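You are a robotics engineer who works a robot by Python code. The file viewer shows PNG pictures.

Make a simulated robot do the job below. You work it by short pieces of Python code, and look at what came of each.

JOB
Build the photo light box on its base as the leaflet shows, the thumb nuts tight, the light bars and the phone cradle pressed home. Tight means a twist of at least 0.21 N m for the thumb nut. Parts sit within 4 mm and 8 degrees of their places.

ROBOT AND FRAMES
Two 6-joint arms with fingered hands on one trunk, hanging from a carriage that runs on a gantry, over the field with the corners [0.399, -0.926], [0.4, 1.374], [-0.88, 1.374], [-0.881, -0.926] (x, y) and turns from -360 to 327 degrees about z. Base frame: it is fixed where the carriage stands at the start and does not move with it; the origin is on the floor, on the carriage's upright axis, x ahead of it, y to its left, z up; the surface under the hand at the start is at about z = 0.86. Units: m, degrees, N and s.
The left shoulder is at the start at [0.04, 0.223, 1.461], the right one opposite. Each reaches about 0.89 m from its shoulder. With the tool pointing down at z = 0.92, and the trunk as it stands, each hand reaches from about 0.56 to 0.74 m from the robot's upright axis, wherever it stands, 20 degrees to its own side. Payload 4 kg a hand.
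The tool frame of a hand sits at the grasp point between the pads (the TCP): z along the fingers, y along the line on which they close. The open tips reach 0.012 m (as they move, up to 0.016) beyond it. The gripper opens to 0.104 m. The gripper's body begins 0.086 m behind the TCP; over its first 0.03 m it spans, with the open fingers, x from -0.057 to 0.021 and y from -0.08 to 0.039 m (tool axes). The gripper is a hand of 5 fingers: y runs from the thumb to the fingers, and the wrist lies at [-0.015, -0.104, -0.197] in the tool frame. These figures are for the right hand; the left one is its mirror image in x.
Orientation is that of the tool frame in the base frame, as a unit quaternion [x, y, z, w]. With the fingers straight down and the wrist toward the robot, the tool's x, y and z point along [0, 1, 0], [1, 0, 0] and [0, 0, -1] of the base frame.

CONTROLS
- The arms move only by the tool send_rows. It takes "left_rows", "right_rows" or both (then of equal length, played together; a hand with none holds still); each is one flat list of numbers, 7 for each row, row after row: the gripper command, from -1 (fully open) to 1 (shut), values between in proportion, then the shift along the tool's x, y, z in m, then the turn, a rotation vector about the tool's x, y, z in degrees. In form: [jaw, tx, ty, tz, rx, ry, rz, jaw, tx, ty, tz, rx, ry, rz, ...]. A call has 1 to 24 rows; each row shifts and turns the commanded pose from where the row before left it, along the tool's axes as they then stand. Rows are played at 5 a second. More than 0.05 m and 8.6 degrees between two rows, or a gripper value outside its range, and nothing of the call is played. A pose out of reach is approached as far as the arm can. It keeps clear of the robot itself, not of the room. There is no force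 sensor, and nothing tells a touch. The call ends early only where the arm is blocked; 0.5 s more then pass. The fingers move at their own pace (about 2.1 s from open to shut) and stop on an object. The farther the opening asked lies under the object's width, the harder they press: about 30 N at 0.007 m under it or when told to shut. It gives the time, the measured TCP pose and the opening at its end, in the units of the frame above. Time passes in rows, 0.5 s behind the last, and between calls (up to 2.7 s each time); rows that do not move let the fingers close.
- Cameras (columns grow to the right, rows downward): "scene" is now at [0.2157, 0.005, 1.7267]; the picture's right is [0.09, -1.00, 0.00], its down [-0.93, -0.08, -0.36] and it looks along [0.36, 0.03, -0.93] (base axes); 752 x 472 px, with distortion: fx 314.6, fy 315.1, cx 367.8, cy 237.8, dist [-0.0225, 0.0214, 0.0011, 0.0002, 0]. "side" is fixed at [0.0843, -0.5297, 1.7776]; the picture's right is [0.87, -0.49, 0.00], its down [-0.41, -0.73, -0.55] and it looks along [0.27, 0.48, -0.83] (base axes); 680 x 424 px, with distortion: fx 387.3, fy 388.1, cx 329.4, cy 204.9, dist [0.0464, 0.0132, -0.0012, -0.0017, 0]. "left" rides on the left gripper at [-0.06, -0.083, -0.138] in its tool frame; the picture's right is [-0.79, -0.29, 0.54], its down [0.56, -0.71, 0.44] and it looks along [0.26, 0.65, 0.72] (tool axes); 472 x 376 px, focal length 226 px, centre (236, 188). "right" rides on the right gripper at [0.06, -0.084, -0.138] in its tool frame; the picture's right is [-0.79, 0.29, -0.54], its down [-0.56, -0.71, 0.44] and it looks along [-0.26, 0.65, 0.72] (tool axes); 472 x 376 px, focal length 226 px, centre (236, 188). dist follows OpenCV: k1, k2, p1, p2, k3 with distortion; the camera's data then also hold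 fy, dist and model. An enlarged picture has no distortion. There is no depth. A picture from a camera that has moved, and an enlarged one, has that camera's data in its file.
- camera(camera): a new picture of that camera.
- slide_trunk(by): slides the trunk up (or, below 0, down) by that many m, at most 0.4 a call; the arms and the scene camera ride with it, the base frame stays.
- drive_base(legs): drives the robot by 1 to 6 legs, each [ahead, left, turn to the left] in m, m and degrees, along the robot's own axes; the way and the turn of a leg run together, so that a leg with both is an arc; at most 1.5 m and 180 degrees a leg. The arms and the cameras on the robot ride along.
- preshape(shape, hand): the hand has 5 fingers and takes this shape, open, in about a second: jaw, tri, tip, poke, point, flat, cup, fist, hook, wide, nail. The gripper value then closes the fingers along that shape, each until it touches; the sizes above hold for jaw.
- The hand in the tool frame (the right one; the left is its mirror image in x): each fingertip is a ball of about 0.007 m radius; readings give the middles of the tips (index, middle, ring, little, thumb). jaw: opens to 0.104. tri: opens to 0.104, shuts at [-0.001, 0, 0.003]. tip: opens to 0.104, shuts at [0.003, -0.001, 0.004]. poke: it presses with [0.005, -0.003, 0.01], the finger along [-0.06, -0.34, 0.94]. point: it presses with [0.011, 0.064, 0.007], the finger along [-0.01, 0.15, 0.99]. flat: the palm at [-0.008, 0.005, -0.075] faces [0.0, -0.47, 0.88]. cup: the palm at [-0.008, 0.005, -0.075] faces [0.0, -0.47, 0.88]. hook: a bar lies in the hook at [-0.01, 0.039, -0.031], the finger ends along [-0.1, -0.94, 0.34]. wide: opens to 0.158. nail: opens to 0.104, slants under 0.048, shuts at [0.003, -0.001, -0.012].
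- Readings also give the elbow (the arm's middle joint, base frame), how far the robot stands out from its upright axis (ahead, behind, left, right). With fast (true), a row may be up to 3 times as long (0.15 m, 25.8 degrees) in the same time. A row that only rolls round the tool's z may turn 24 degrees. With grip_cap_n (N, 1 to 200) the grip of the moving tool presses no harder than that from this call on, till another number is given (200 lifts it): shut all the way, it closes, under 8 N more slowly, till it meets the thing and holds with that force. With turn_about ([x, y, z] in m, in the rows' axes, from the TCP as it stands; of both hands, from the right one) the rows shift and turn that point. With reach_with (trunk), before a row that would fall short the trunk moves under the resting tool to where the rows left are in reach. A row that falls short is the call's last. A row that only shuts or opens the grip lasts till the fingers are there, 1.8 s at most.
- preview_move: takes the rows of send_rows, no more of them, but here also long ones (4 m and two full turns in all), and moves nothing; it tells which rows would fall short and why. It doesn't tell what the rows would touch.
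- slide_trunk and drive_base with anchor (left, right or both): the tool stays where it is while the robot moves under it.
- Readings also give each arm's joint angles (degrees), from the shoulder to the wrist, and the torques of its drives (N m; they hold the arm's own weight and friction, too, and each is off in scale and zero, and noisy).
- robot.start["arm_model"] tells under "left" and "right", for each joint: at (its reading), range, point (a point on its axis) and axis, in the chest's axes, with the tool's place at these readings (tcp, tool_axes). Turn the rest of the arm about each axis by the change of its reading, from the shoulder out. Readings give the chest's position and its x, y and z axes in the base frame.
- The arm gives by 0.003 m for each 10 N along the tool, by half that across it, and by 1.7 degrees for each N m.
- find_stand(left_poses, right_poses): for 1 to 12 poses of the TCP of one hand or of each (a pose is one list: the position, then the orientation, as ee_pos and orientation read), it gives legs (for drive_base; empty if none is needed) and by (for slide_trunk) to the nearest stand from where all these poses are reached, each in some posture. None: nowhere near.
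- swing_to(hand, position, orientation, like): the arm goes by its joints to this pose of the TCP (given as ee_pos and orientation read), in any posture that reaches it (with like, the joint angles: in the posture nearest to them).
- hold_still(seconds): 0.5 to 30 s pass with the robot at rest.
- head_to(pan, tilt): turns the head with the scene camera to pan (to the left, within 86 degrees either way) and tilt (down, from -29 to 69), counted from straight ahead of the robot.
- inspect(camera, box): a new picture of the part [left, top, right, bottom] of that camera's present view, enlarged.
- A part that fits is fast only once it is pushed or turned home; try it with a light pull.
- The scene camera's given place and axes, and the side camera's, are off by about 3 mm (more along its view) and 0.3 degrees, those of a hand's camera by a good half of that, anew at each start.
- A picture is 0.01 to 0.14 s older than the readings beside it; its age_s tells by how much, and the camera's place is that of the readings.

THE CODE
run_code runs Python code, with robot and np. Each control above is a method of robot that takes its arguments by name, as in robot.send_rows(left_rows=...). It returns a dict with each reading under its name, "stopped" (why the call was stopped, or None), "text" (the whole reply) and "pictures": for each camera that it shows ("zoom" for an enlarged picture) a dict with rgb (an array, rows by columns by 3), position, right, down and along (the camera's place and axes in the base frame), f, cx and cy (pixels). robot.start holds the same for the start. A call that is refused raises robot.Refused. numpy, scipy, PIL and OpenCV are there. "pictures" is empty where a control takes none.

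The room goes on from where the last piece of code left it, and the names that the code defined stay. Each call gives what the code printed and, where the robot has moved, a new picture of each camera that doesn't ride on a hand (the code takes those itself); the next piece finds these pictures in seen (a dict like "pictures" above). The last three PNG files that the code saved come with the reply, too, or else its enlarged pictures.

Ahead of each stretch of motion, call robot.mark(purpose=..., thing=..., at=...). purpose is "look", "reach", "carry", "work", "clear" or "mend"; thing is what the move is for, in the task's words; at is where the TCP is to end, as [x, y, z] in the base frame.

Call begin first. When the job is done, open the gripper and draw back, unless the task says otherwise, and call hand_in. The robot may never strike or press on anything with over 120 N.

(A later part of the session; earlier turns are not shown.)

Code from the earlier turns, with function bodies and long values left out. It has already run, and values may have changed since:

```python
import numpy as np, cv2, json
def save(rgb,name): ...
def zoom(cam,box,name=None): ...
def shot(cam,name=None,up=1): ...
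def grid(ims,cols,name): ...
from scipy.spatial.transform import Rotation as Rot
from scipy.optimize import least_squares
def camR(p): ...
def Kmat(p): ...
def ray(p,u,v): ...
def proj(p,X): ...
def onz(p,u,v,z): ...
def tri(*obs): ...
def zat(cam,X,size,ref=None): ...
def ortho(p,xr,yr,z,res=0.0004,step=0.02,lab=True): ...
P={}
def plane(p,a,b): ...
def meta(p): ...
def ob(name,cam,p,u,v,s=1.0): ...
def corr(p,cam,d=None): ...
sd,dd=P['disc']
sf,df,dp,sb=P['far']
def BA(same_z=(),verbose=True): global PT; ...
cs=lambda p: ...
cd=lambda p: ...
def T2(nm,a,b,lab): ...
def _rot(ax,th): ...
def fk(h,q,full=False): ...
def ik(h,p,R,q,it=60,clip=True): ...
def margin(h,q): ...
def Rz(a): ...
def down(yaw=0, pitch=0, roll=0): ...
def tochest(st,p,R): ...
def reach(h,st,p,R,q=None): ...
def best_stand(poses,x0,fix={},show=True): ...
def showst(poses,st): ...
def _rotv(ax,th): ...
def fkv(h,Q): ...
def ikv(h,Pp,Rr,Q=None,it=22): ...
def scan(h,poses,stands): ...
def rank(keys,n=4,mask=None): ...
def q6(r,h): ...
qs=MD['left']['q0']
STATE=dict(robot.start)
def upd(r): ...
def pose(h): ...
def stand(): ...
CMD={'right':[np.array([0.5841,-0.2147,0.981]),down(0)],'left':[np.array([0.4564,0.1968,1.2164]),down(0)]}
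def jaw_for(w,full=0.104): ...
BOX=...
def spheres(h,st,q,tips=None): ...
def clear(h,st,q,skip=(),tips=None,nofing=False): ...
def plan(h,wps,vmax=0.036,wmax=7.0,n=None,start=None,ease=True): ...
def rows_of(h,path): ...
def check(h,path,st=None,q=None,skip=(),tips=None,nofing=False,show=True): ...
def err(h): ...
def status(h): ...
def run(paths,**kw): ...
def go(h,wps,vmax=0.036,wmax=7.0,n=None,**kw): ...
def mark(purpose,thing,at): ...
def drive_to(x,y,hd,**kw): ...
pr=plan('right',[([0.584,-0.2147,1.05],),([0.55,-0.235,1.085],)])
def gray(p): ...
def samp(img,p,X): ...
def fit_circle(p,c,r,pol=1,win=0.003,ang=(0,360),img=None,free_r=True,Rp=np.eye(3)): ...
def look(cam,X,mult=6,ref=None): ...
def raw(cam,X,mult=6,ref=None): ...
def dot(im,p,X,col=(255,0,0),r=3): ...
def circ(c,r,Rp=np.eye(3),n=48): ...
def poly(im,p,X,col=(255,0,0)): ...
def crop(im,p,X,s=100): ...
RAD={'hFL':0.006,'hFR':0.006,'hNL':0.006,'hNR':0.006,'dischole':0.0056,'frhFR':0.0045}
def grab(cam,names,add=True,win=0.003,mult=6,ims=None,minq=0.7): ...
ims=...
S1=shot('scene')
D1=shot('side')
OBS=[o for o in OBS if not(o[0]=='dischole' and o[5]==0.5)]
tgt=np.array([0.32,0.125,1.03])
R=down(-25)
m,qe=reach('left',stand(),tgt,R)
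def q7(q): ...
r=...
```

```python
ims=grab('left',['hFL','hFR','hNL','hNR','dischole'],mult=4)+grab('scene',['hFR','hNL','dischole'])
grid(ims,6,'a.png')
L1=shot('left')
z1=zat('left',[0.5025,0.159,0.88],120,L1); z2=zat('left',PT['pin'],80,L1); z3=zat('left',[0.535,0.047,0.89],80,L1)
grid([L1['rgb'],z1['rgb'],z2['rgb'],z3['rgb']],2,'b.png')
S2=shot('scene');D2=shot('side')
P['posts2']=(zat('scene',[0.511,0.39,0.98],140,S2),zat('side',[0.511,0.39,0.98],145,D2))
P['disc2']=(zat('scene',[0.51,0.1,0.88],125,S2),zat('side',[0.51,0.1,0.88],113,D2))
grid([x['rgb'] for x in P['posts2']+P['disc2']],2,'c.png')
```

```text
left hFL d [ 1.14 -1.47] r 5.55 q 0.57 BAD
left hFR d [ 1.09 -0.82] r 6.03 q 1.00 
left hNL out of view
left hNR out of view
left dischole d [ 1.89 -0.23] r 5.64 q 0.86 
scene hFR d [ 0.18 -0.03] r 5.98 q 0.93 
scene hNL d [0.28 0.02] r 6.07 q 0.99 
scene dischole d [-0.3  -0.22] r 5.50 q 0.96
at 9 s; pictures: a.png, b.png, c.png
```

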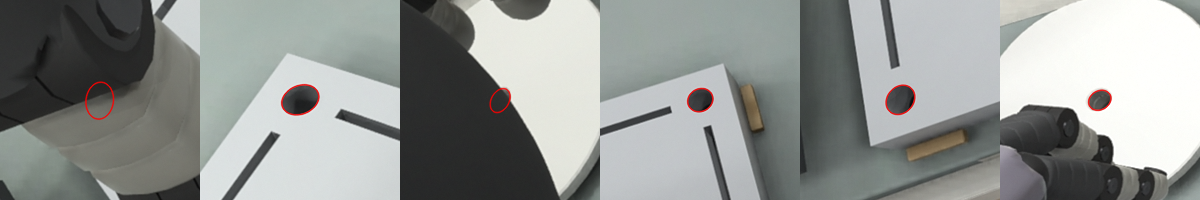

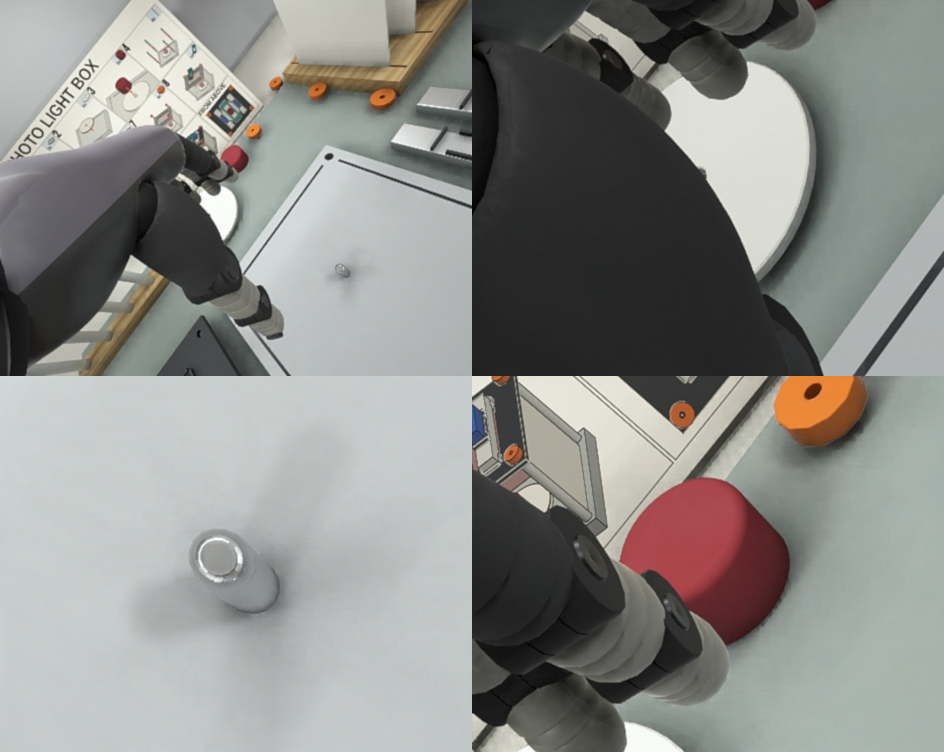

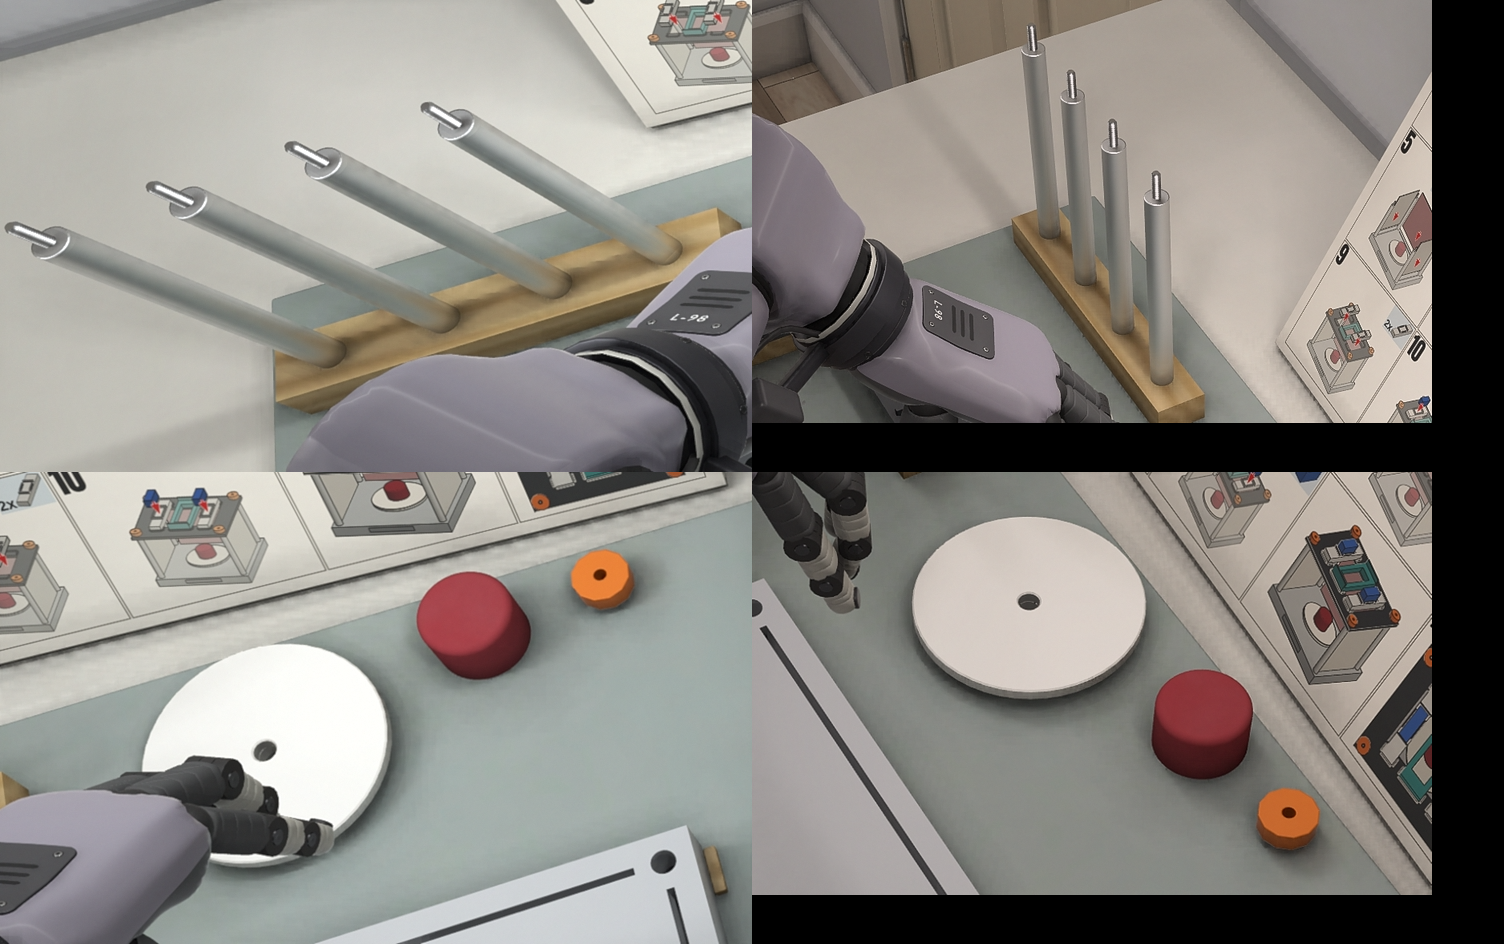

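```python
OBS=[o for o in OBS if not(o[0]=='dischole' and o[5]==0.5 and o[1]=='left')]
ob('pin','left',z2,218,556-376,0.7);ob('nutB','left',z3,813.5-472,390.5-376)
s2,d2=P['disc2'];ob('nutB','scene',s2,600,574.5-472);ob('nutB','side',d2,1288.5-752,812.5-472)
ob('nutA','scene',P['rack1'][0],162,607-472);ob('nutC','scene',P['rack1'][0],188.5,793.5-472);ob('nutC','scene',sf,431.5,392)
RAD.update(nutA=0.0033,nutB=0.0033,nutC=0.0033,nutD=0.0033);PT['nutC']=np.array([0.4722,-0.1286,0.8877])
ims=grab('left',['nutC','nutD'],win=0.0025)+grab('scene',['nutD'],win=0.002)
grid(ims,6,'a.png')
OBS=[o for o in OBS if o[0] not in('post3sh','post4sh')]
sp,dp2=P['posts2']
for i,(a_,b_) in enumerate(zip(((456,124),(323,163),(187,202),(50,242)),((1157,197),(1113.5,145),(1072.5,95),(1033,48)))):
    ob('sh%d'%i,'scene',sp,*a_,1.5);ob('sh%d'%i,'side',dp2,b_[0]-752,b_[1],1.5)
SAMEZ=[['hFL','cFL','sB_L','sL_F','hNL','hFR','hNR'],['frhFR','frwNR','frwFR'],['nutB','nutC','nutD'],['rackFL','slot1F','slot1N'],['sh0','sh1','sh2','sh3']]
BA(SAMEZ)
print('stud top',tri((cs(sp),425,106),(cd(dp2),1156.5-752,173)))
p=cd(d2);c,r,ql=fit_circle(p,PT['dischole'],0.06,-1,0.002);print('disc',c,r,ql)
im=p['rgb'].copy()
for dz in(0,-0.006,-0.014): poly(im,p,circ(c+[0,0,dz],0.06 if dz>-0.01 else 0.02))
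im1=cv2.resize(im[20:260,140:420],None,fx=2.5,fy=2.5,interpolation=cv2.INTER_CUBIC)
p2=corr(z1,'left');im=p2['rgb'].copy()
for dz in(0,-0.006): poly(im,p2,circ(c+[0,0,dz],0.06))
capc=tri((cs(s2),469,616-472),(cd(d2),1203.5-752,704-472),(cs(sd),564.5,143));print(capc)
im3=p['rgb'].copy()
for dz in(-0.002,-0.03): poly(im3,p,circ(capc[0]+[0,0,dz],0.024),(0,255,0))
im3=cv2.resize(im3[180:400,380:600],None,fx=2.5,fy=2.5,interpolation=cv2.INTER_CUBIC)
grid([im1,cv2.resize(im,None,fx=1.5,fy=1.5),im3],2,'b.png')
```

```text
left nutC d [ 0.88 -0.95] r 3.20 q 0.97 
left nutD d [ 0.66 -0.43] r 3.29 q 1.00 
scene nutD d [0.05 0.04] r 3.31 q 0.92 
scene [ 0.3  0.9 -2.5] [-0.1  -0.12  0.3 ] +- [1.2 1.6 1.3]
side [-0.2  0.4 -0.6] [-0.08 -0.19 -0.1 ] +- [1.6 1.6 1.6]
left [ 1.7  0.7 -1. ] [-0.    0.11 -0.01] +- [1.  0.9 1.3]
right [ 0.4 -0.7  0.1] [0.08 0.04 0.05] +- [1.  1.1 1.5]
cFL [0.3858 0.2281 0.899 ] [0.9 0.8 1.6] [0.5, 0.4, 0.6]
dischole [0.5017 0.1583 0.8865] [1.1 1.  1.9] [0.1, 0.2, 0.2, 0.1]
frhFR [0.3711 0.2732 0.9015] [0.9 1.  1.9] [0.2, 0.2]
frwFR [0.3307 0.3034 0.9015] [0.9 1.  2. ] [0.8, 0.8]
frwNR [0.2221 0.3036 0.9015] [0.8 0.9 2. ] [0.7, 0.8]
hFL [0.371  0.2134 0.899 ] [0.9 0.8 1.6] [0.6, 0.0, 0.7, 0.2, 0.4, 0.7]
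hFR [ 0.371  -0.0163  0.899 ] [0.9 0.9 1.6] [0.4, 0.4, 0.2, 0.3, 0.2]
hNL [0.1814 0.2136 0.899 ] [0.7 0.7 1.6] [0.1, 0.3, 0.1, 0.2]
hNR [ 0.1812 -0.0161  0.899 ] [0.8 0.8 1.6] [0.2, 0.6, 0.4]
leafBR [ 0.5901 -0.0929  0.8643] [1.4 1.2 2.4] [0.6, 1.5, 0.3, 0.4]
lfBL [0.6019 0.001  0.8795] [1.9 1.2 3.5] [0.1, 0.1]
lfBR [ 0.5977 -0.0703  0.8797] [1.3 1.2 1.7] [0.3, 0.2, 0.2, 0.3]
lfTL [ 0.632  -0.001   0.9296] [2.  1.2 3.1] [0.1, 0.1]
lfTR [ 0.6274 -0.0721  0.9305] [1.4 1.2 1.7] [0.1, 0.0, 0.1]
nutA [ 0.5923 -0.1451  0.8759] [1.3 1.2 1.7] [0.2, 0.2, 0.1, 0.1, 0.3]
nutB [ 0.5424 -0.0203  0.8883] [1.1 1.1 1.5] [0.2, 0.7, 0.9, 0.4, 0.3]
nutC [ 0.4714 -0.1292  0.8883] [1.2 1.1 1.5] [0.5, 0.4, 0.4]
nutD [ 0.3647 -0.1302  0.8883] [1.  1.  1.5] [0.3, 0.2, 0.3, 0.1]
pin [0.2761 0.0987 0.9257] [0.9 0.8 1.8] [0.8, 0.2, 0.3]
pinkTF [ 0.5547 -0.2907  1.0344] [1.3 1.4 1.5] [0.1, 0.1]
pinkTN [ 0.3558 -0.2913  1.0351] [1.2 1.2 1.8] [0.1, 0.0]
rackFL [ 0.56   -0.1464  0.9008] [1.3 1.2 1.6] [0.6, 0.4]
sB_L [0.371  0.1985 0.8989] [0.9 0.8 1.6] [0.7, 0.2, 1.2]
sL_F [0.3564 0.2132 0.899 ] [0.9 0.8 1.6] [0.9, 0.5, 0.4]
sh0 [0.5111 0.3058 1.0452] [1.4 1.6 2.1] [0.1, 0.3]
sh1 [0.511  0.3639 1.0452] [1.4 1.6 2.1] [0.1, 0.1]
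sh2 [0.5113 0.4223 1.0452] [1.4 1.7 2.1] [0.0, 0.0]
sh3 [0.5112 0.48   1.0452] [1.5 1.8 2.1] [0.2, 0.3]
slot1F [ 0.5562 -0.171   0.9008] [1.3 1.2 1.6] [0.0, 0.7, 0.6]
slot1N [ 0.3551 -0.1713  0.9009] [1.  1.1 1.6] [0.5, 0.3]
w2TF [ 0.5345 -0.2306  1.0342] [1.3 1.3 1.5] [0.2, 0.2]
stud top (array([0.5119, 0.3069, 1.0617]), [0.15, 0.15])
disc [0.5017 0.1581 0.8865] 0.059758958211855645 0.9444444444444444
(array([0.5338, 0.0457, 0.9023]), [2.11, 1.78, 0.55])
at 9 s; pictures: a.png, b.png
```

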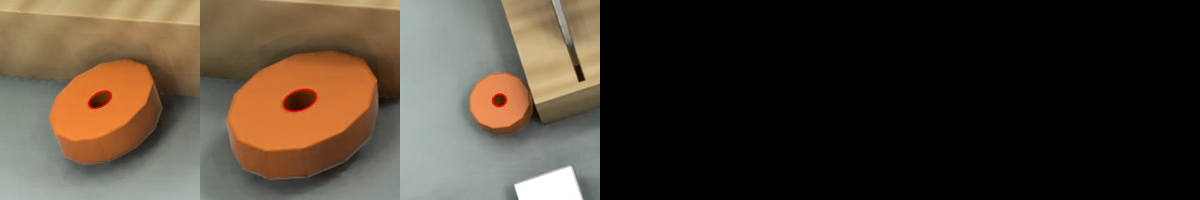

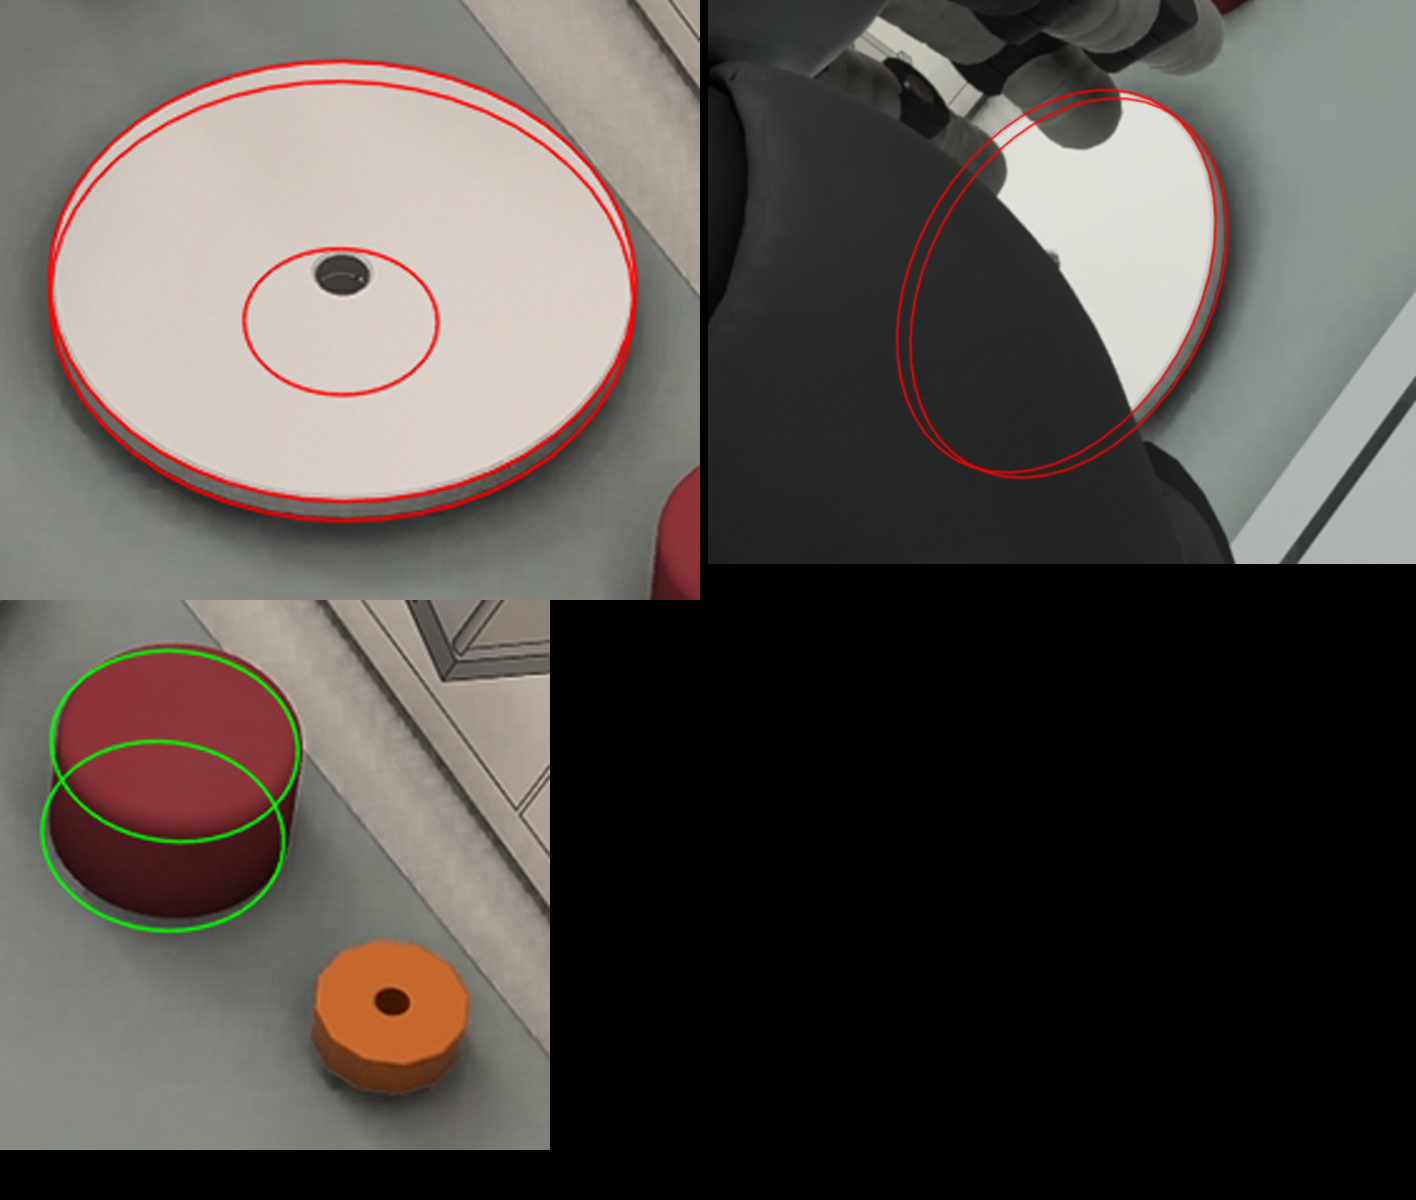

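```python
BOX['table']=([0.13,-0.58,0.5],[0.75,0.66,0.876]);BOX['cap']=([0.514,0.026,0.87],[0.555,0.067,0.905])
DC=np.array([0.5017,0.1581,0.8835])
mark('reach','turntable disc',DC)
r=upd(robot.preshape(shape='wide',hand='left'));print(STATE['left_fingertips'],STATE['left_opening'])
for yw in(10,0,-10,-25,-40,-55):
    m,q_=reach('left',stand(),DC,down(yw));m2,q2=reach('left',stand(),[0.276,0.0987,0.94],down(yw))
    print(yw,round(m),q_.round(),clear('left',stand(),q_,skip=('table',),nofing=True),clear('left',stand(),q_,skip=('table',)),round(m2))
    m,q_=reach('left',stand(),[0.535,0.046,0.89],down(yw));print('    cap',round(m),q_.round())
```

```text
[[-0.0135, 0.0836, -0.0163], [0.0098, 0.0849, -0.0149], [0.0339, 0.0828, -0.0166], [0.0587, 0.0742, -0.0348], [0.0002, -0.084, -0.013]] 0.1549
10 43 [ 24.  20.  46.  -1. -39.  32.] (0.069, 'p0', 'knuck') (-0.004, 'leaf0', 'f0') 33
    cap 21 [ 40.  10.  23. -20. -32.  44.]
0 44 [ 24.  21.  48.  11. -38.  15.] (0.058, 'p0', 'wmotor') (-0.005, 'leaf0', 'f1') 34
    cap 25 [ 39.  11.  27.  -7. -32.  25.]
-10 46 [ 25.  23.  48.  23. -38.  -2.] (0.05, 'p0', 'wmotor') (-0.007, 'leaf0', 'f2') 33
    cap 27 [ 39.  13.  29.   8. -32.   5.]
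-25 41 [ 28.  26.  43.  42. -41. -30.] (0.044, 'p0', 'wmotor') (-0.008, 'leaf0', 'f2') 32
    cap 19 [ 45.  16.  21.  30. -33. -28.]
-40 19 [ 42.  28.  21.  58. -45. -64.] (0.043, 'p0', 'wmotor') (-0.004, 'leaf0', 'f2') 33
    cap -8 [ 50.  18.  15.  44. -39. -54.]
-55 -14 [ 50.  29.   9.  62. -54. -86.] (0.045, 'p0', 'wmotor') (-0.003, 'cap', 'f0') 35
    cap -18 [ 47.  19.  23.  49. -52. -67.]
at 10 s; pictures: scene, side
```

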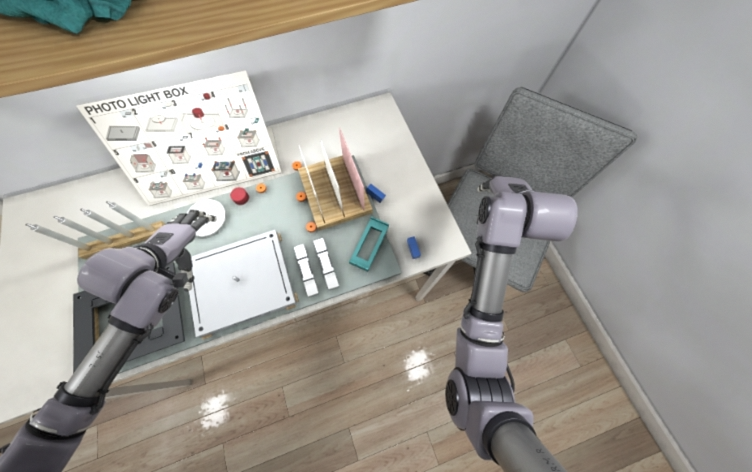

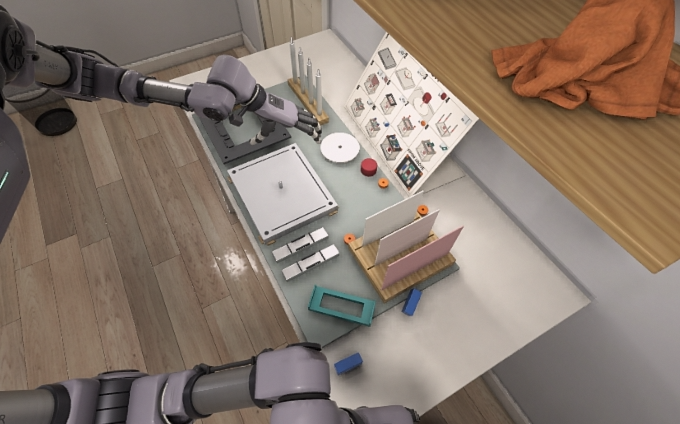

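```python
Rd=down(-10)
pa=plan('left',[([0.46,0.152,0.97],Rd,jaw_for(0.132,0.158)),([DC[0],DC[1],0.905],Rd,jaw_for(0.132,0.158))],vmax=0.03)
check('left',pa,nofing=True)
r=run({'left':pa});print(STATE['left_fingertips'])
p,R=pose('left');print(p+np.array(STATE['left_fingertips'])@R.T)
a=look('side',DC,5);b=look('scene',DC,6);L=shot('left')
im=[]
for c_ in(a,b,corr(L,'left')):
    i=c_['rgb'].copy();dot(i,c_,p+np.array(STATE['left_fingertips'])@R.T);poly(i,c_,circ(PT['dischole'],0.06),(0,255,0));im.append(i)
grid(im,2,'a.png')
grid(grab('left',['dischole'],mult=4),1,'b.png')
```

```text
left 11 rows; joint margin (26.0, 0, array([-17.,  44., 118.,  28., -59.,  22.])) clear (0.052, 'p0', 'wmotor', 10) max step 9.0 end [ 22.  25.  55.  23. -43.   1.]
left tcp [0.5017 0.1593 0.9043] err mm [ 0.   1.2 -0.7] deg [0.   0.   0.02] open 0.1319 q [ 21.9  24.7  55.1  22.7 -42.8   0.8] t 13.3
[[-0.0113, 0.0716, -0.0061], [0.0101, 0.0728, -0.0053], [0.0326, 0.0725, -0.0086], [0.0577, 0.0665, -0.0254], [0.0003, -0.0738, -0.0046]]
[[0.5703 0.1358 0.9104]
 [0.5751 0.1566 0.9096]
 [0.5788 0.1788 0.9129]
 [0.5772 0.2046 0.9297]
 [0.4291 0.1724 0.9089]]
left dischole d [0.31 1.35] r 5.51 q 1.00
at 13 s; pictures: scene, side, a.png, b.png
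```

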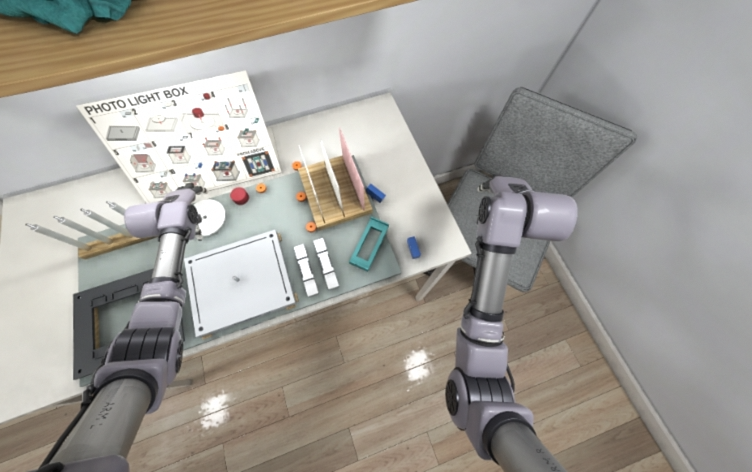

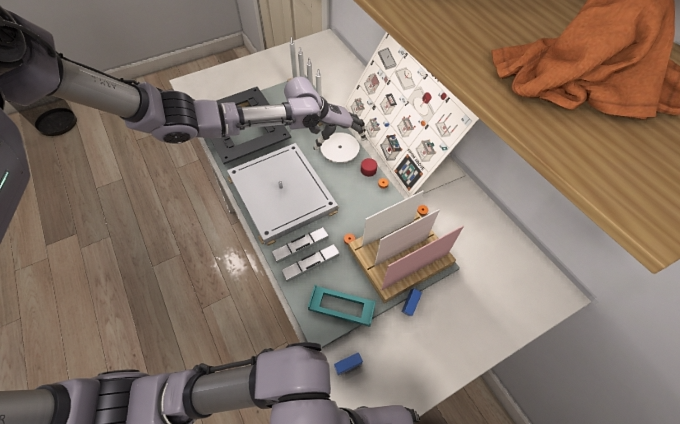

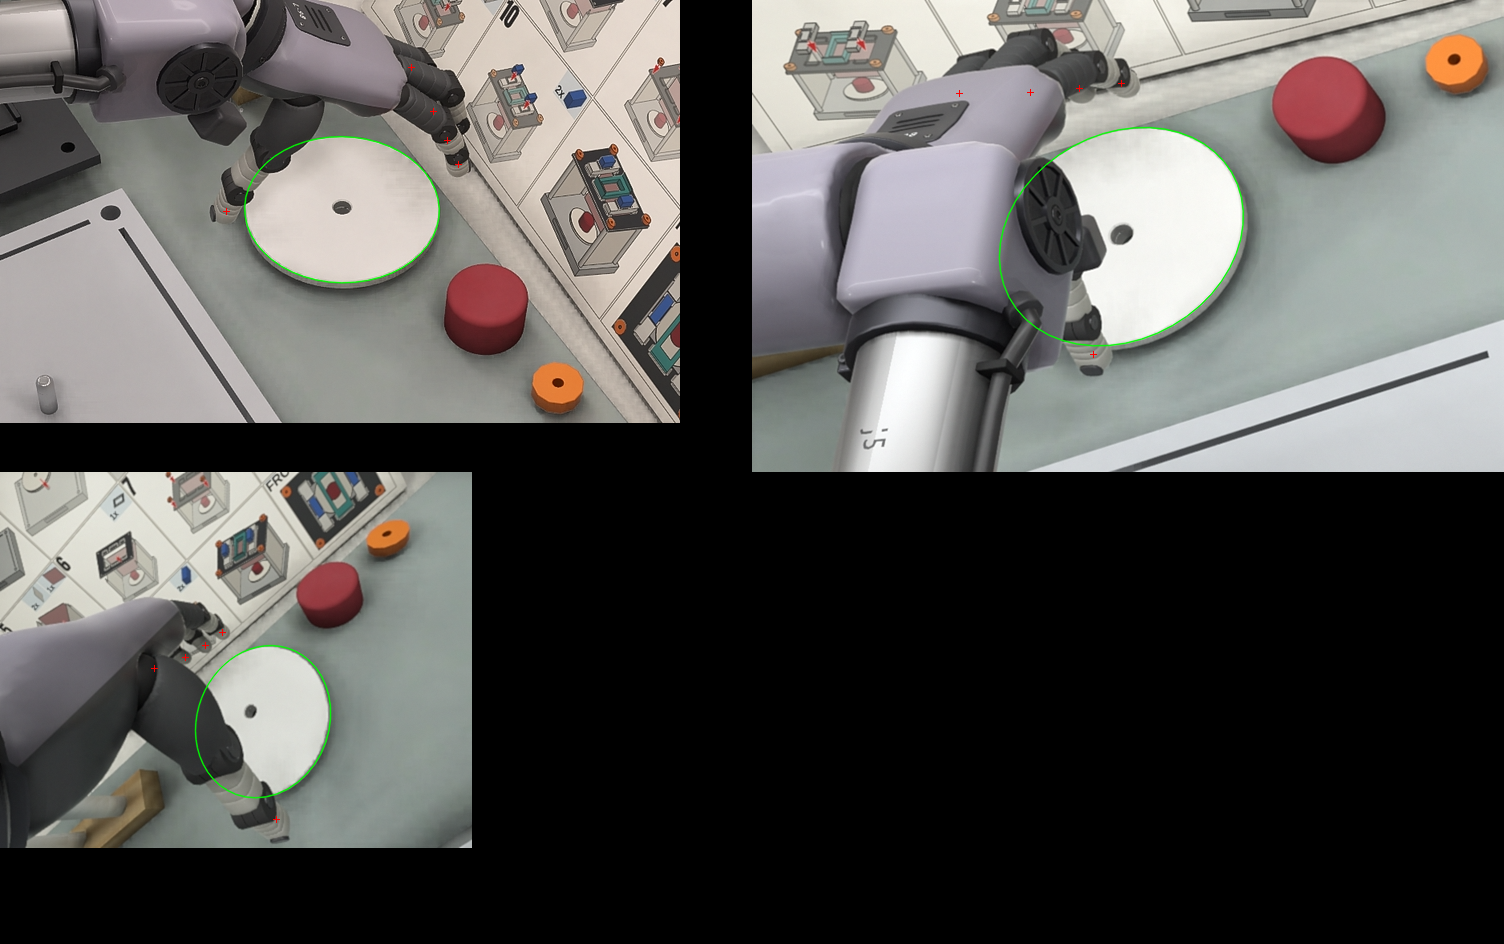

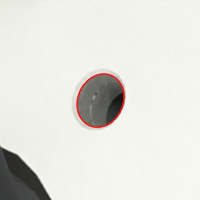

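```python
def grip(h,w,full=0.104,n=1,**kw):
    j=jaw_for(w,full); return run({h:[(CMD[h][0],CMD[h][1],j)]*n},**kw)
pa=plan('left',[([DC[0],DC[1],0.8824],Rd,jaw_for(0.129,0.158))],vmax=0.012)
pa+=[(pa[-1][0],Rd,jaw_for(0.10,0.158))]*2
r=run({'left':pa},grip_cap_n=20);print(STATE['left_fingertips'])
def views(h,X,name='a.png',mult=(5,6,2),draw=None):
    im=[]
    for cam,m in zip(('side','scene',h),mult):
        c_=look(cam,X,m);i=c_['rgb'].copy()
        if draw:draw(i,c_)
        im.append(i if cam!=h else cv2.resize(i,None,fx=1.25,fy=1.25,interpolation=cv2.INTER_CUBIC))
    im.append(cv2.resize(shot(h)['rgb'],None,fx=1.25,fy=1.25,interpolation=cv2.INTER_CUBIC))
    grid(im,2,name)
def tipsw(h):
    p,R=pose(h);return p+np.array(STATE[h+'_fingertips'])@R.T
print(tipsw('left'))
views('left',DC,draw=lambda i,c:poly(i,c,circ(PT['dischole'],0.06),(0,255,0)))
```

```text
left tcp [0.5019 0.1584 0.8851] err mm [0.2 0.3 2.7] deg [-0.01 -0.16  0.02] open 0.1278 q [ 24.5  23.5  48.1  23.4 -38.4  -2.2] t 15.8
[[-0.0118, 0.0656, -0.0023], [0.0101, 0.0676, 0.0003], [0.0307, 0.0621, -0.001], [0.055, 0.0541, -0.0173], [0.0011, -0.0599, 0.0006]]
[[0.5645 0.1354 0.8876]
 [0.5702 0.1566 0.885 ]
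 [0.5684 0.1779 0.8863]
 [0.5647 0.2032 0.9026]
 [0.4431 0.1699 0.8843]]
at 16 s; pictures: scene, side, a.png
```

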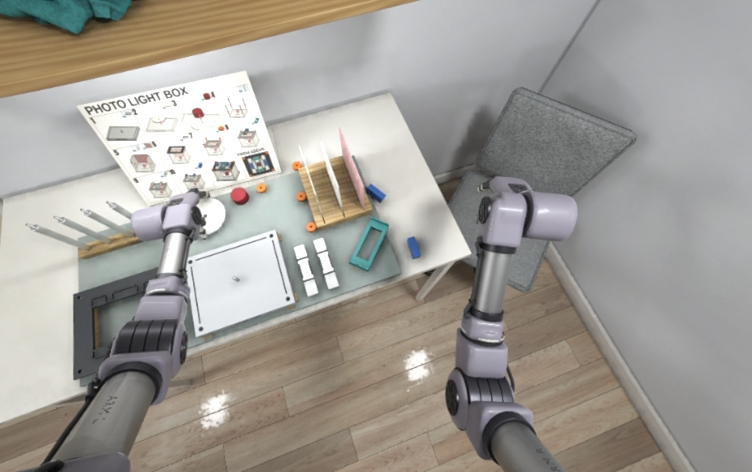

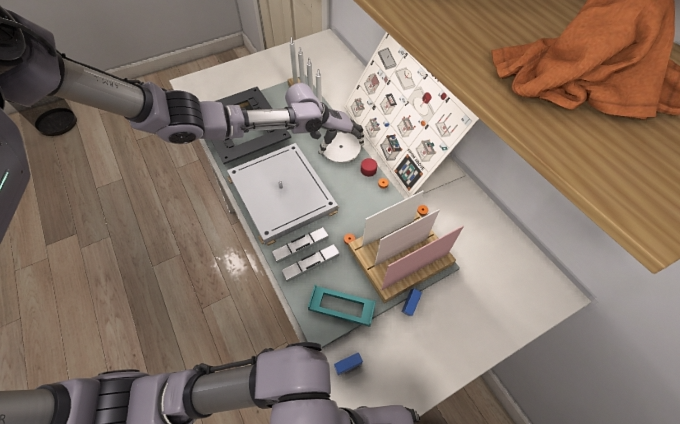

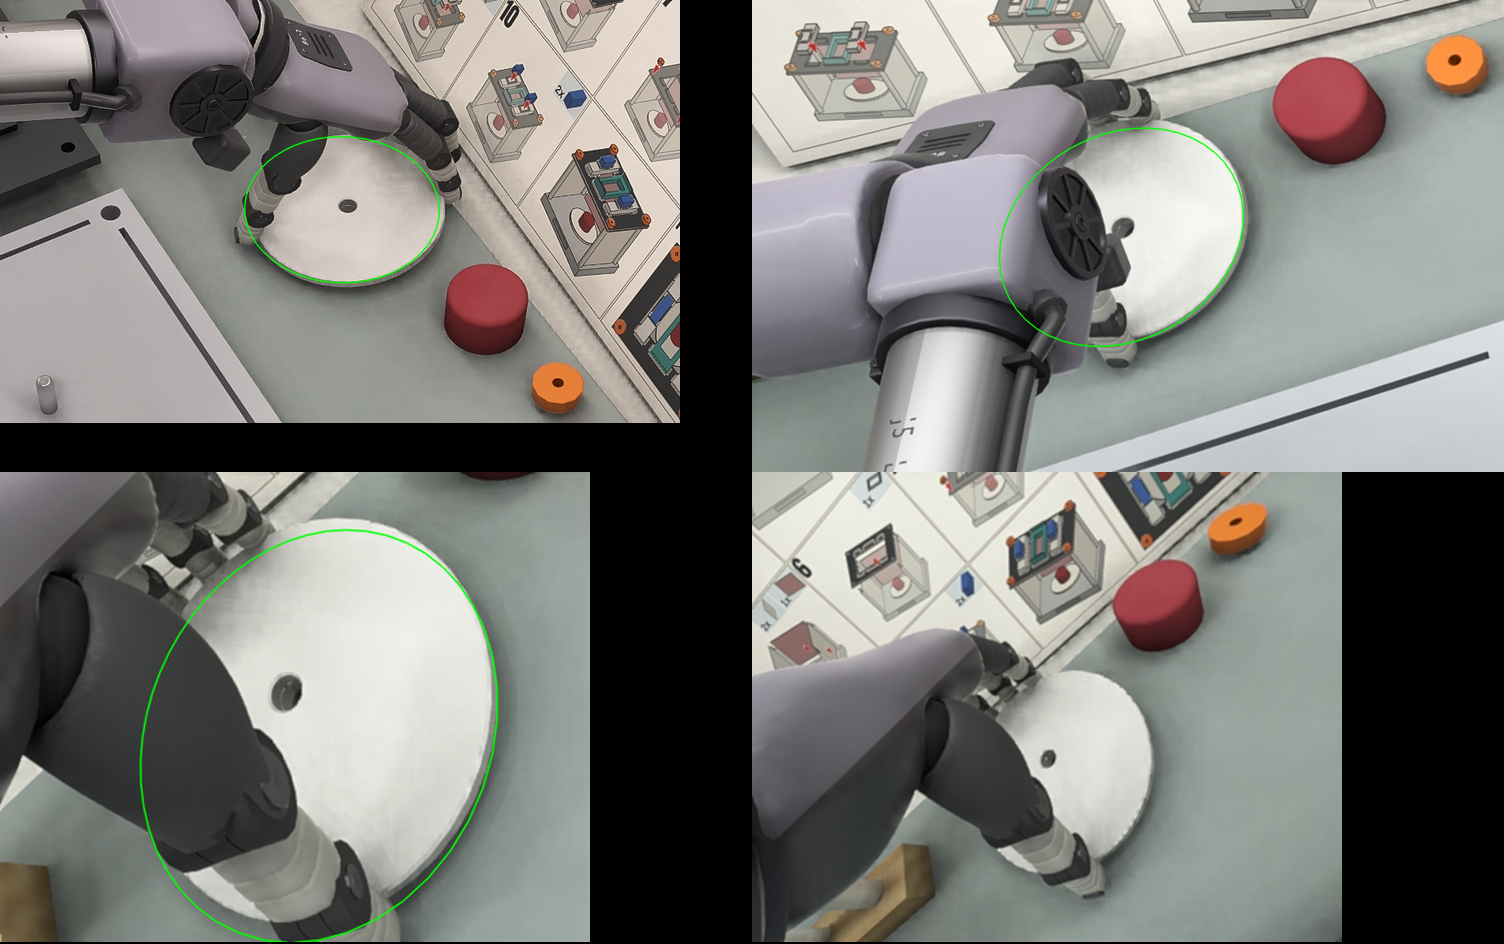

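```python
r=robot.camera(camera='left');print(r['text'],r.keys())
views('left',DC,draw=None,mult=(6,6,2))
```

```text
taken dict_keys(['stopped', 'text', 'taken', 'pictures'])
at 16 s; pictures: a.png
```

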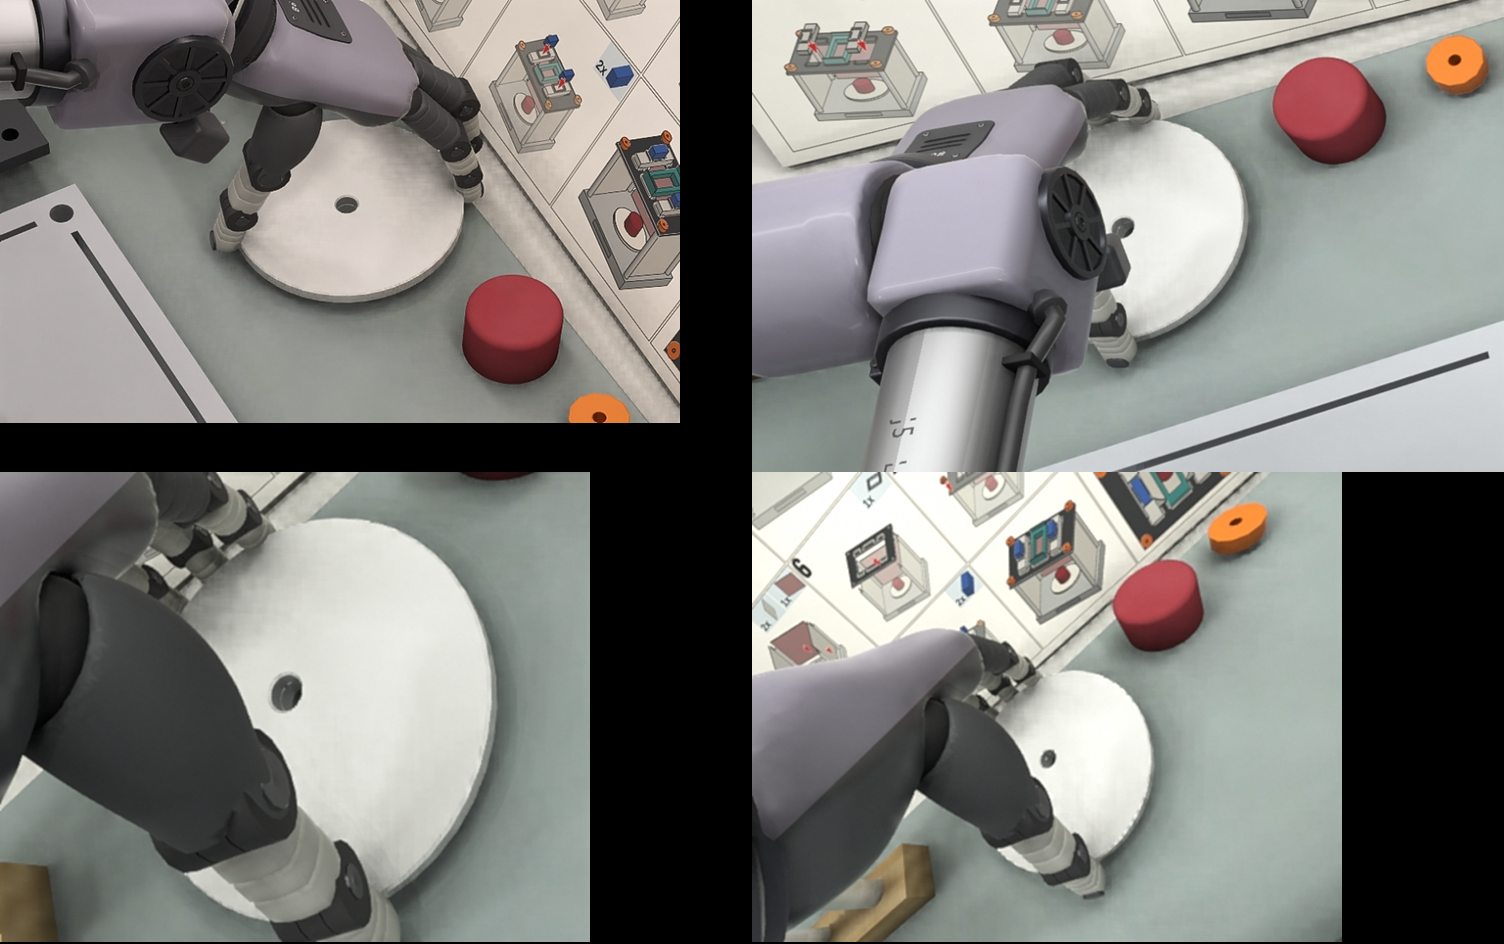

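```python
mark('carry','turntable disc',[0.276,0.0987,0.907])
r=go('left',[([DC[0],DC[1],0.90],)],vmax=0.007);print(STATE['left_fingertips'])
views('left',DC+[0,0,0.02],draw=None,mult=(6,6,2))
```

```text
left tcp [0.502  0.1582 0.9011] err mm [0.3 0.1 1.1] deg [0.   0.   0.02] open 0.1266 q [ 22.4  24.4  53.8  22.7 -42.    0.3] t 17.3
[[-0.0123, 0.0652, -0.0007], [0.0103, 0.0649, -0.0007], [0.0307, 0.0621, -0.001], [0.0546, 0.0551, -0.0183], [0.0016, -0.0626, 0.0008]]
at 17 s; pictures: scene, side, a.png
```

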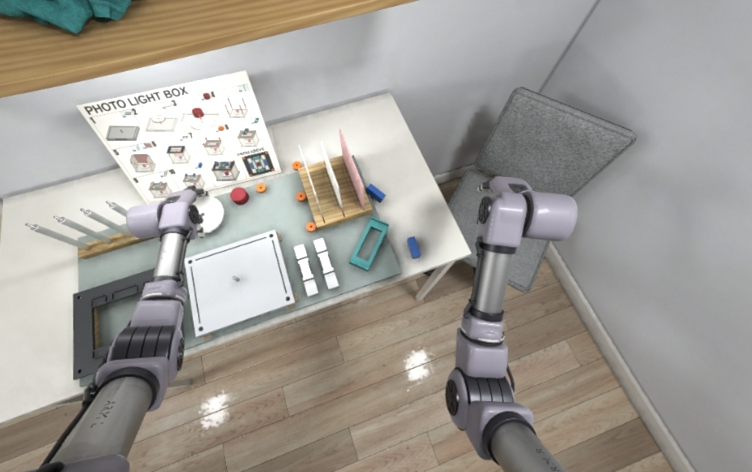

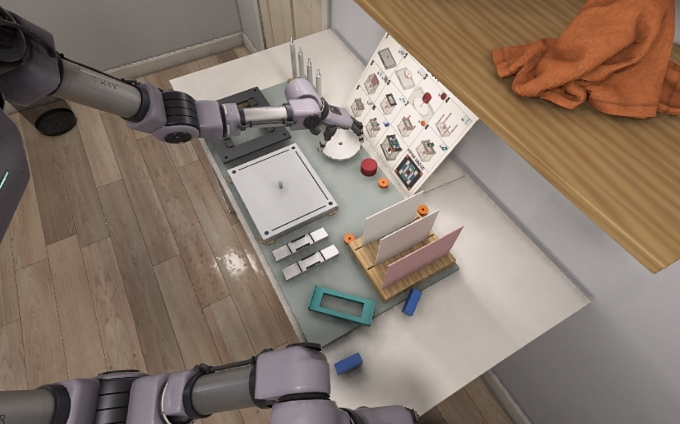

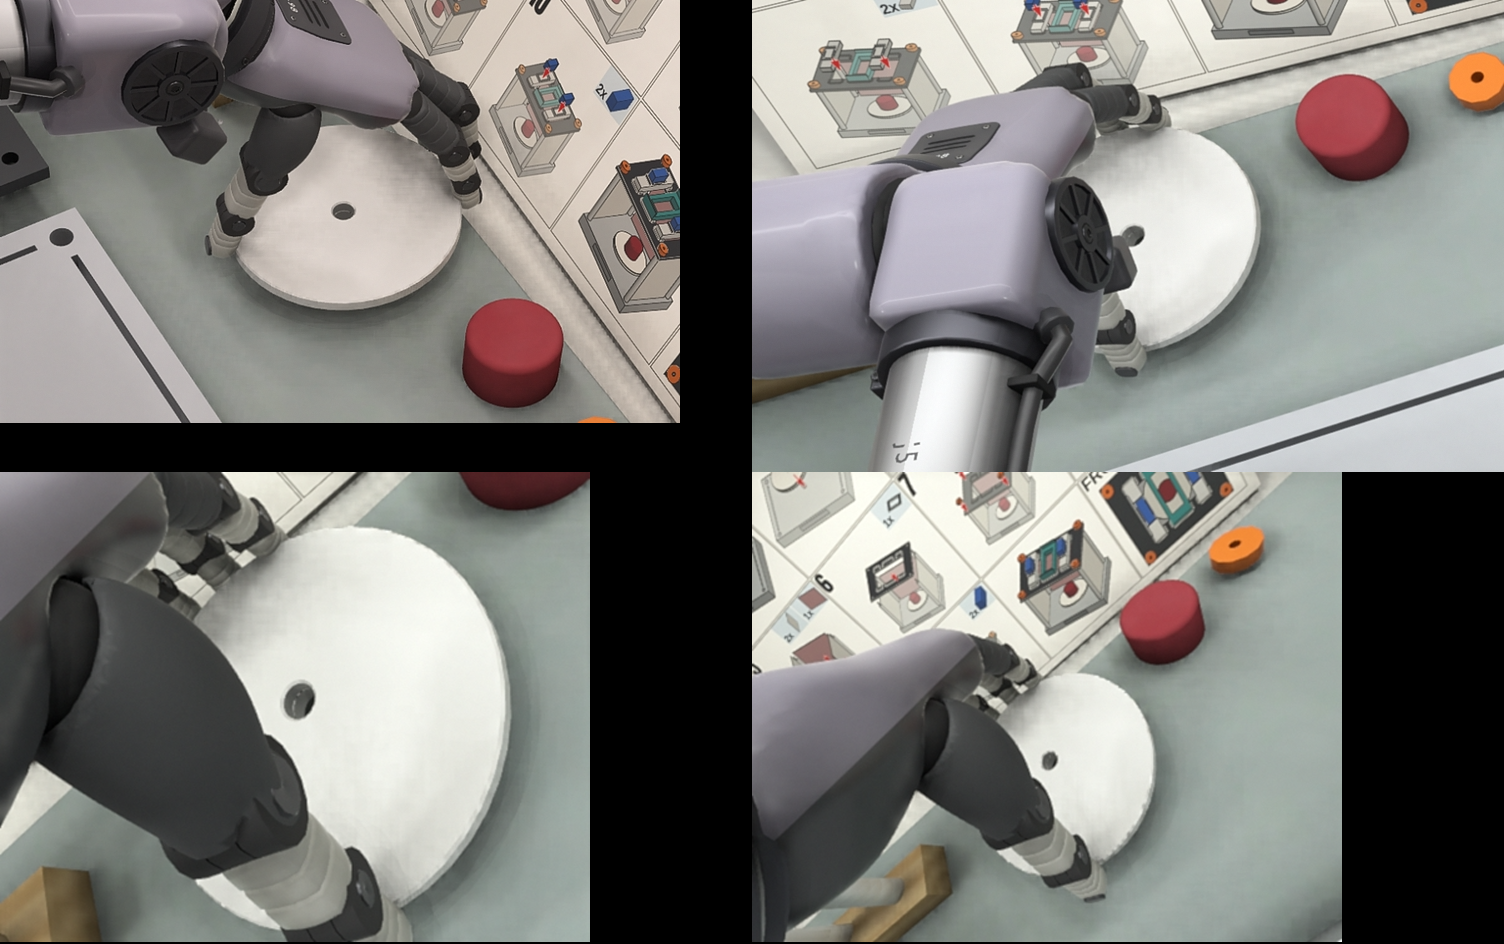

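```python
def edges_poly(V,closed=True,ds=0.002,trim=0.0015):
    V=np.array(V,float);Ps=[];Ts=[]
    for i in range(len(V)-(0 if closed else 1)):
        a,b=V[i],V[(i+1)%len(V)];L_=np.linalg.norm(b-a);t=(b-a)/L_;n=max(2,int(L_/ds));tr=min(trim,L_*0.3)
        for s in np.linspace(tr,L_-tr,n):Ps.append(a+t*s);Ts.append(t)
    return np.array(Ps),np.array(Ts)
def edges_circ(c,r,n=72,ang=(0,360)):
    th=np.radians(np.linspace(*ang,n,endpoint=False));return np.array(c)+r*np.stack([np.cos(th),np.sin(th),0*th],1),np.stack([-np.sin(th),np.cos(th),0*th],1)
def cat(*E): return np.vstack([e[0] for e in E]),np.vstack([e[1] for e in E])
def fit_model(pics,model,c,R,free=(0,1,2,3,4,5),wins=(0.003,0.002,0.001,0.0007),name=None,prior=(0.004,3.0),thr=1.5,cs_=220,show=True):
    """model(cam position in the object frame, index) -> points, tangents in the object frame"""
    c=np.array(c,float);R=np.array(R);c0=c.copy();R0=R.copy();free=list(free)
    imgs=[cv2.GaussianBlur(p['rgb'].astype(np.float32),(0,0),0.8) for p in pics]
    for w in wins:
        D=[]
        for k,(p,img) in enumerate(zip(pics,imgs)):
            Pm,Tm=model(R.T@(p['position']-c),k);X=c+Pm@R.T
            uv=proj(p,X);t=proj(p,X+1e-4*Tm@R.T)-uv;t/=np.linalg.norm(t,axis=1)[:,None];n=np.stack([-t[:,1],t[:,0]],1)
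            sc=p['f']/np.mean((X-p['position'])@p['along']);wp=max(w*sc,2.0);s=np.linspace(-wp,wp,41)
            H,W=img.shape[:2];ok=(uv[:,0]>3)&(uv[:,0]<W-3)&(uv[:,1]>3)&(uv[:,1]<H-3)
            def sm(o):
                G=(uv[:,None]+n[:,None]*(s[None,:,None]+o)-0.5).astype(np.float32)
                return cv2.remap(img,G[...,0],G[...,1],cv2.INTER_LINEAR,borderMode=cv2.BORDER_REPLICATE)
            g=np.linalg.norm(sm(0.75)-sm(-0.75),axis=2)/1.5/np.sqrt(3)
            gw=g*np.exp(-0.5*(s/wp)**2)[None];kk=gw.argmax(1);gm=g[np.arange(len(g)),kk]
            ok&=(kk>0)&(kk<40)&(gm>thr)
            D.append((p,Pm[ok],(uv+n*s[kk][:,None])[ok],n[ok],sc,np.clip(gm[ok]/6,0.3,1),len(Pm)))
        def ap(x):
            d=np.zeros(6);d[free]=x;return c+d[:3],Rot.from_rotvec(d[3:]).as_matrix()@R
        def res(x):
            c2,R2=ap(x)
            r=[wt*np.sum((proj(p,c2+Pm@R2.T)-m)*n,1)/sc/0.0002 for p,Pm,m,n,sc,wt,_ in D if len(Pm)]
            return np.concatenate(r+[(c2-c0)/prior[0],np.degrees(Rot.from_matrix(R2@R0.T).as_rotvec())/prior[1]])
        s_=least_squares(res,np.zeros(len(free)),x_scale=np.array([1e-3]*3+[1e-2]*3)[free],loss='cauchy');c,R=ap(s_.x)
    inl=[];ims=[]
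    for k,(p,Pm,m,n,sc,wt,N) in enumerate(D):
        e=np.abs(np.sum((proj(p,c+Pm@R.T)-m)*n,1)/sc) if len(Pm) else np.zeros(0);inl.append('%d/%d'%((e<0.0003).sum(),N))
        im=p['rgb'].copy();z=2 if im.shape[1]<500 else 1.25;im=cv2.resize(im,None,fx=z,fy=z,interpolation=cv2.INTER_CUBIC)
        for u,v in proj(p,c+model(R.T@(p['position']-c),k)[0]@R.T)*z:
            if abs(u)<1e4 and abs(v)<1e4:cv2.circle(im,(int(u),int(v)),1,(255,0,255),-1)
        if len(Pm):
            for u,v in proj(p,c+Pm[e<0.0003]@R.T)*z if (e<0.0003).any() else []: cv2.circle(im,(int(u),int(v)),1,(0,255,0),-1)
        ims.append(im)
    if name:grid(ims,2,name)
    if show:print('fit',c,'rot',np.degrees(Rot.from_matrix(R).as_rotvec()).round(2),inl)
    return c,R
m_disc=lambda o,k:cat(edges_circ([0,0,0],0.0598,120),edges_circ([0,0,0],0.0055,40))
PIN=np.mean([PT[k] for k in('hFL','hFR','hNL','hNR')],0);print(PIN,PT['pin'])
c,R=fit_model([look('side',DC+[0,0,.02]),look('scene',DC+[0,0,.02]),look('left',DC+[0,0,.02],2)],m_disc,[0.503,0.158,0.903],np.eye(3))
off=c-CMD['left'][0];print('hole-tcp',off)
Rp=down(-20);off2=Rp@Rd.T@off
tgt=np.array([PIN[0],PIN[1],0.9257+0.010+0.007])-off2
pa=plan('left',[([0.47,0.15,0.935],),([0.36,0.12,0.955],Rp),(tgt,Rp)],vmax=0.03);check('left',pa)
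r=run({'left':pa})
X=CMD['left'][0]+off2
c,R=fit_model([look('side',X),look('scene',X),look('left',X,2),look('left',X,6)],m_disc,X,np.eye(3),name='a.png')
print('hole - pin',(c-PIN)*1000)
```

```text
[0.2761 0.0986 0.899 ] [0.2761 0.0987 0.9257]
fit [0.5023 0.1562 0.9024] rot [-0.42 -2.83  0.95] ['113/160', '109/160', '67/160']
hole-tcp [ 0.0006 -0.0019  0.0024]
left 12 rows; joint margin (32.2, 11, array([-20.,  23., 112.,  12., -54.,  16.])) clear (0.016, 'leaf0', 'f2', 0) max step 8.1 end [-20.  23. 112.  12. -54.  16.]
left tcp [0.2746 0.1006 0.9419] err mm [-1.2 -0.   1.6] deg [ 0.03  0.16 -0.04] open 0.1131 q [-20.2  23.  112.3  11.9 -54.7  16.3] t 20.1
fit [0.2735 0.0998 0.9427] rot [-3.5  -0.7   0.67] ['110/160', '96/160', '51/160', '24/160']
hole - pin [-2.6505  1.1519 43.7537]
at 20 s; pictures: scene, side, a.png
```

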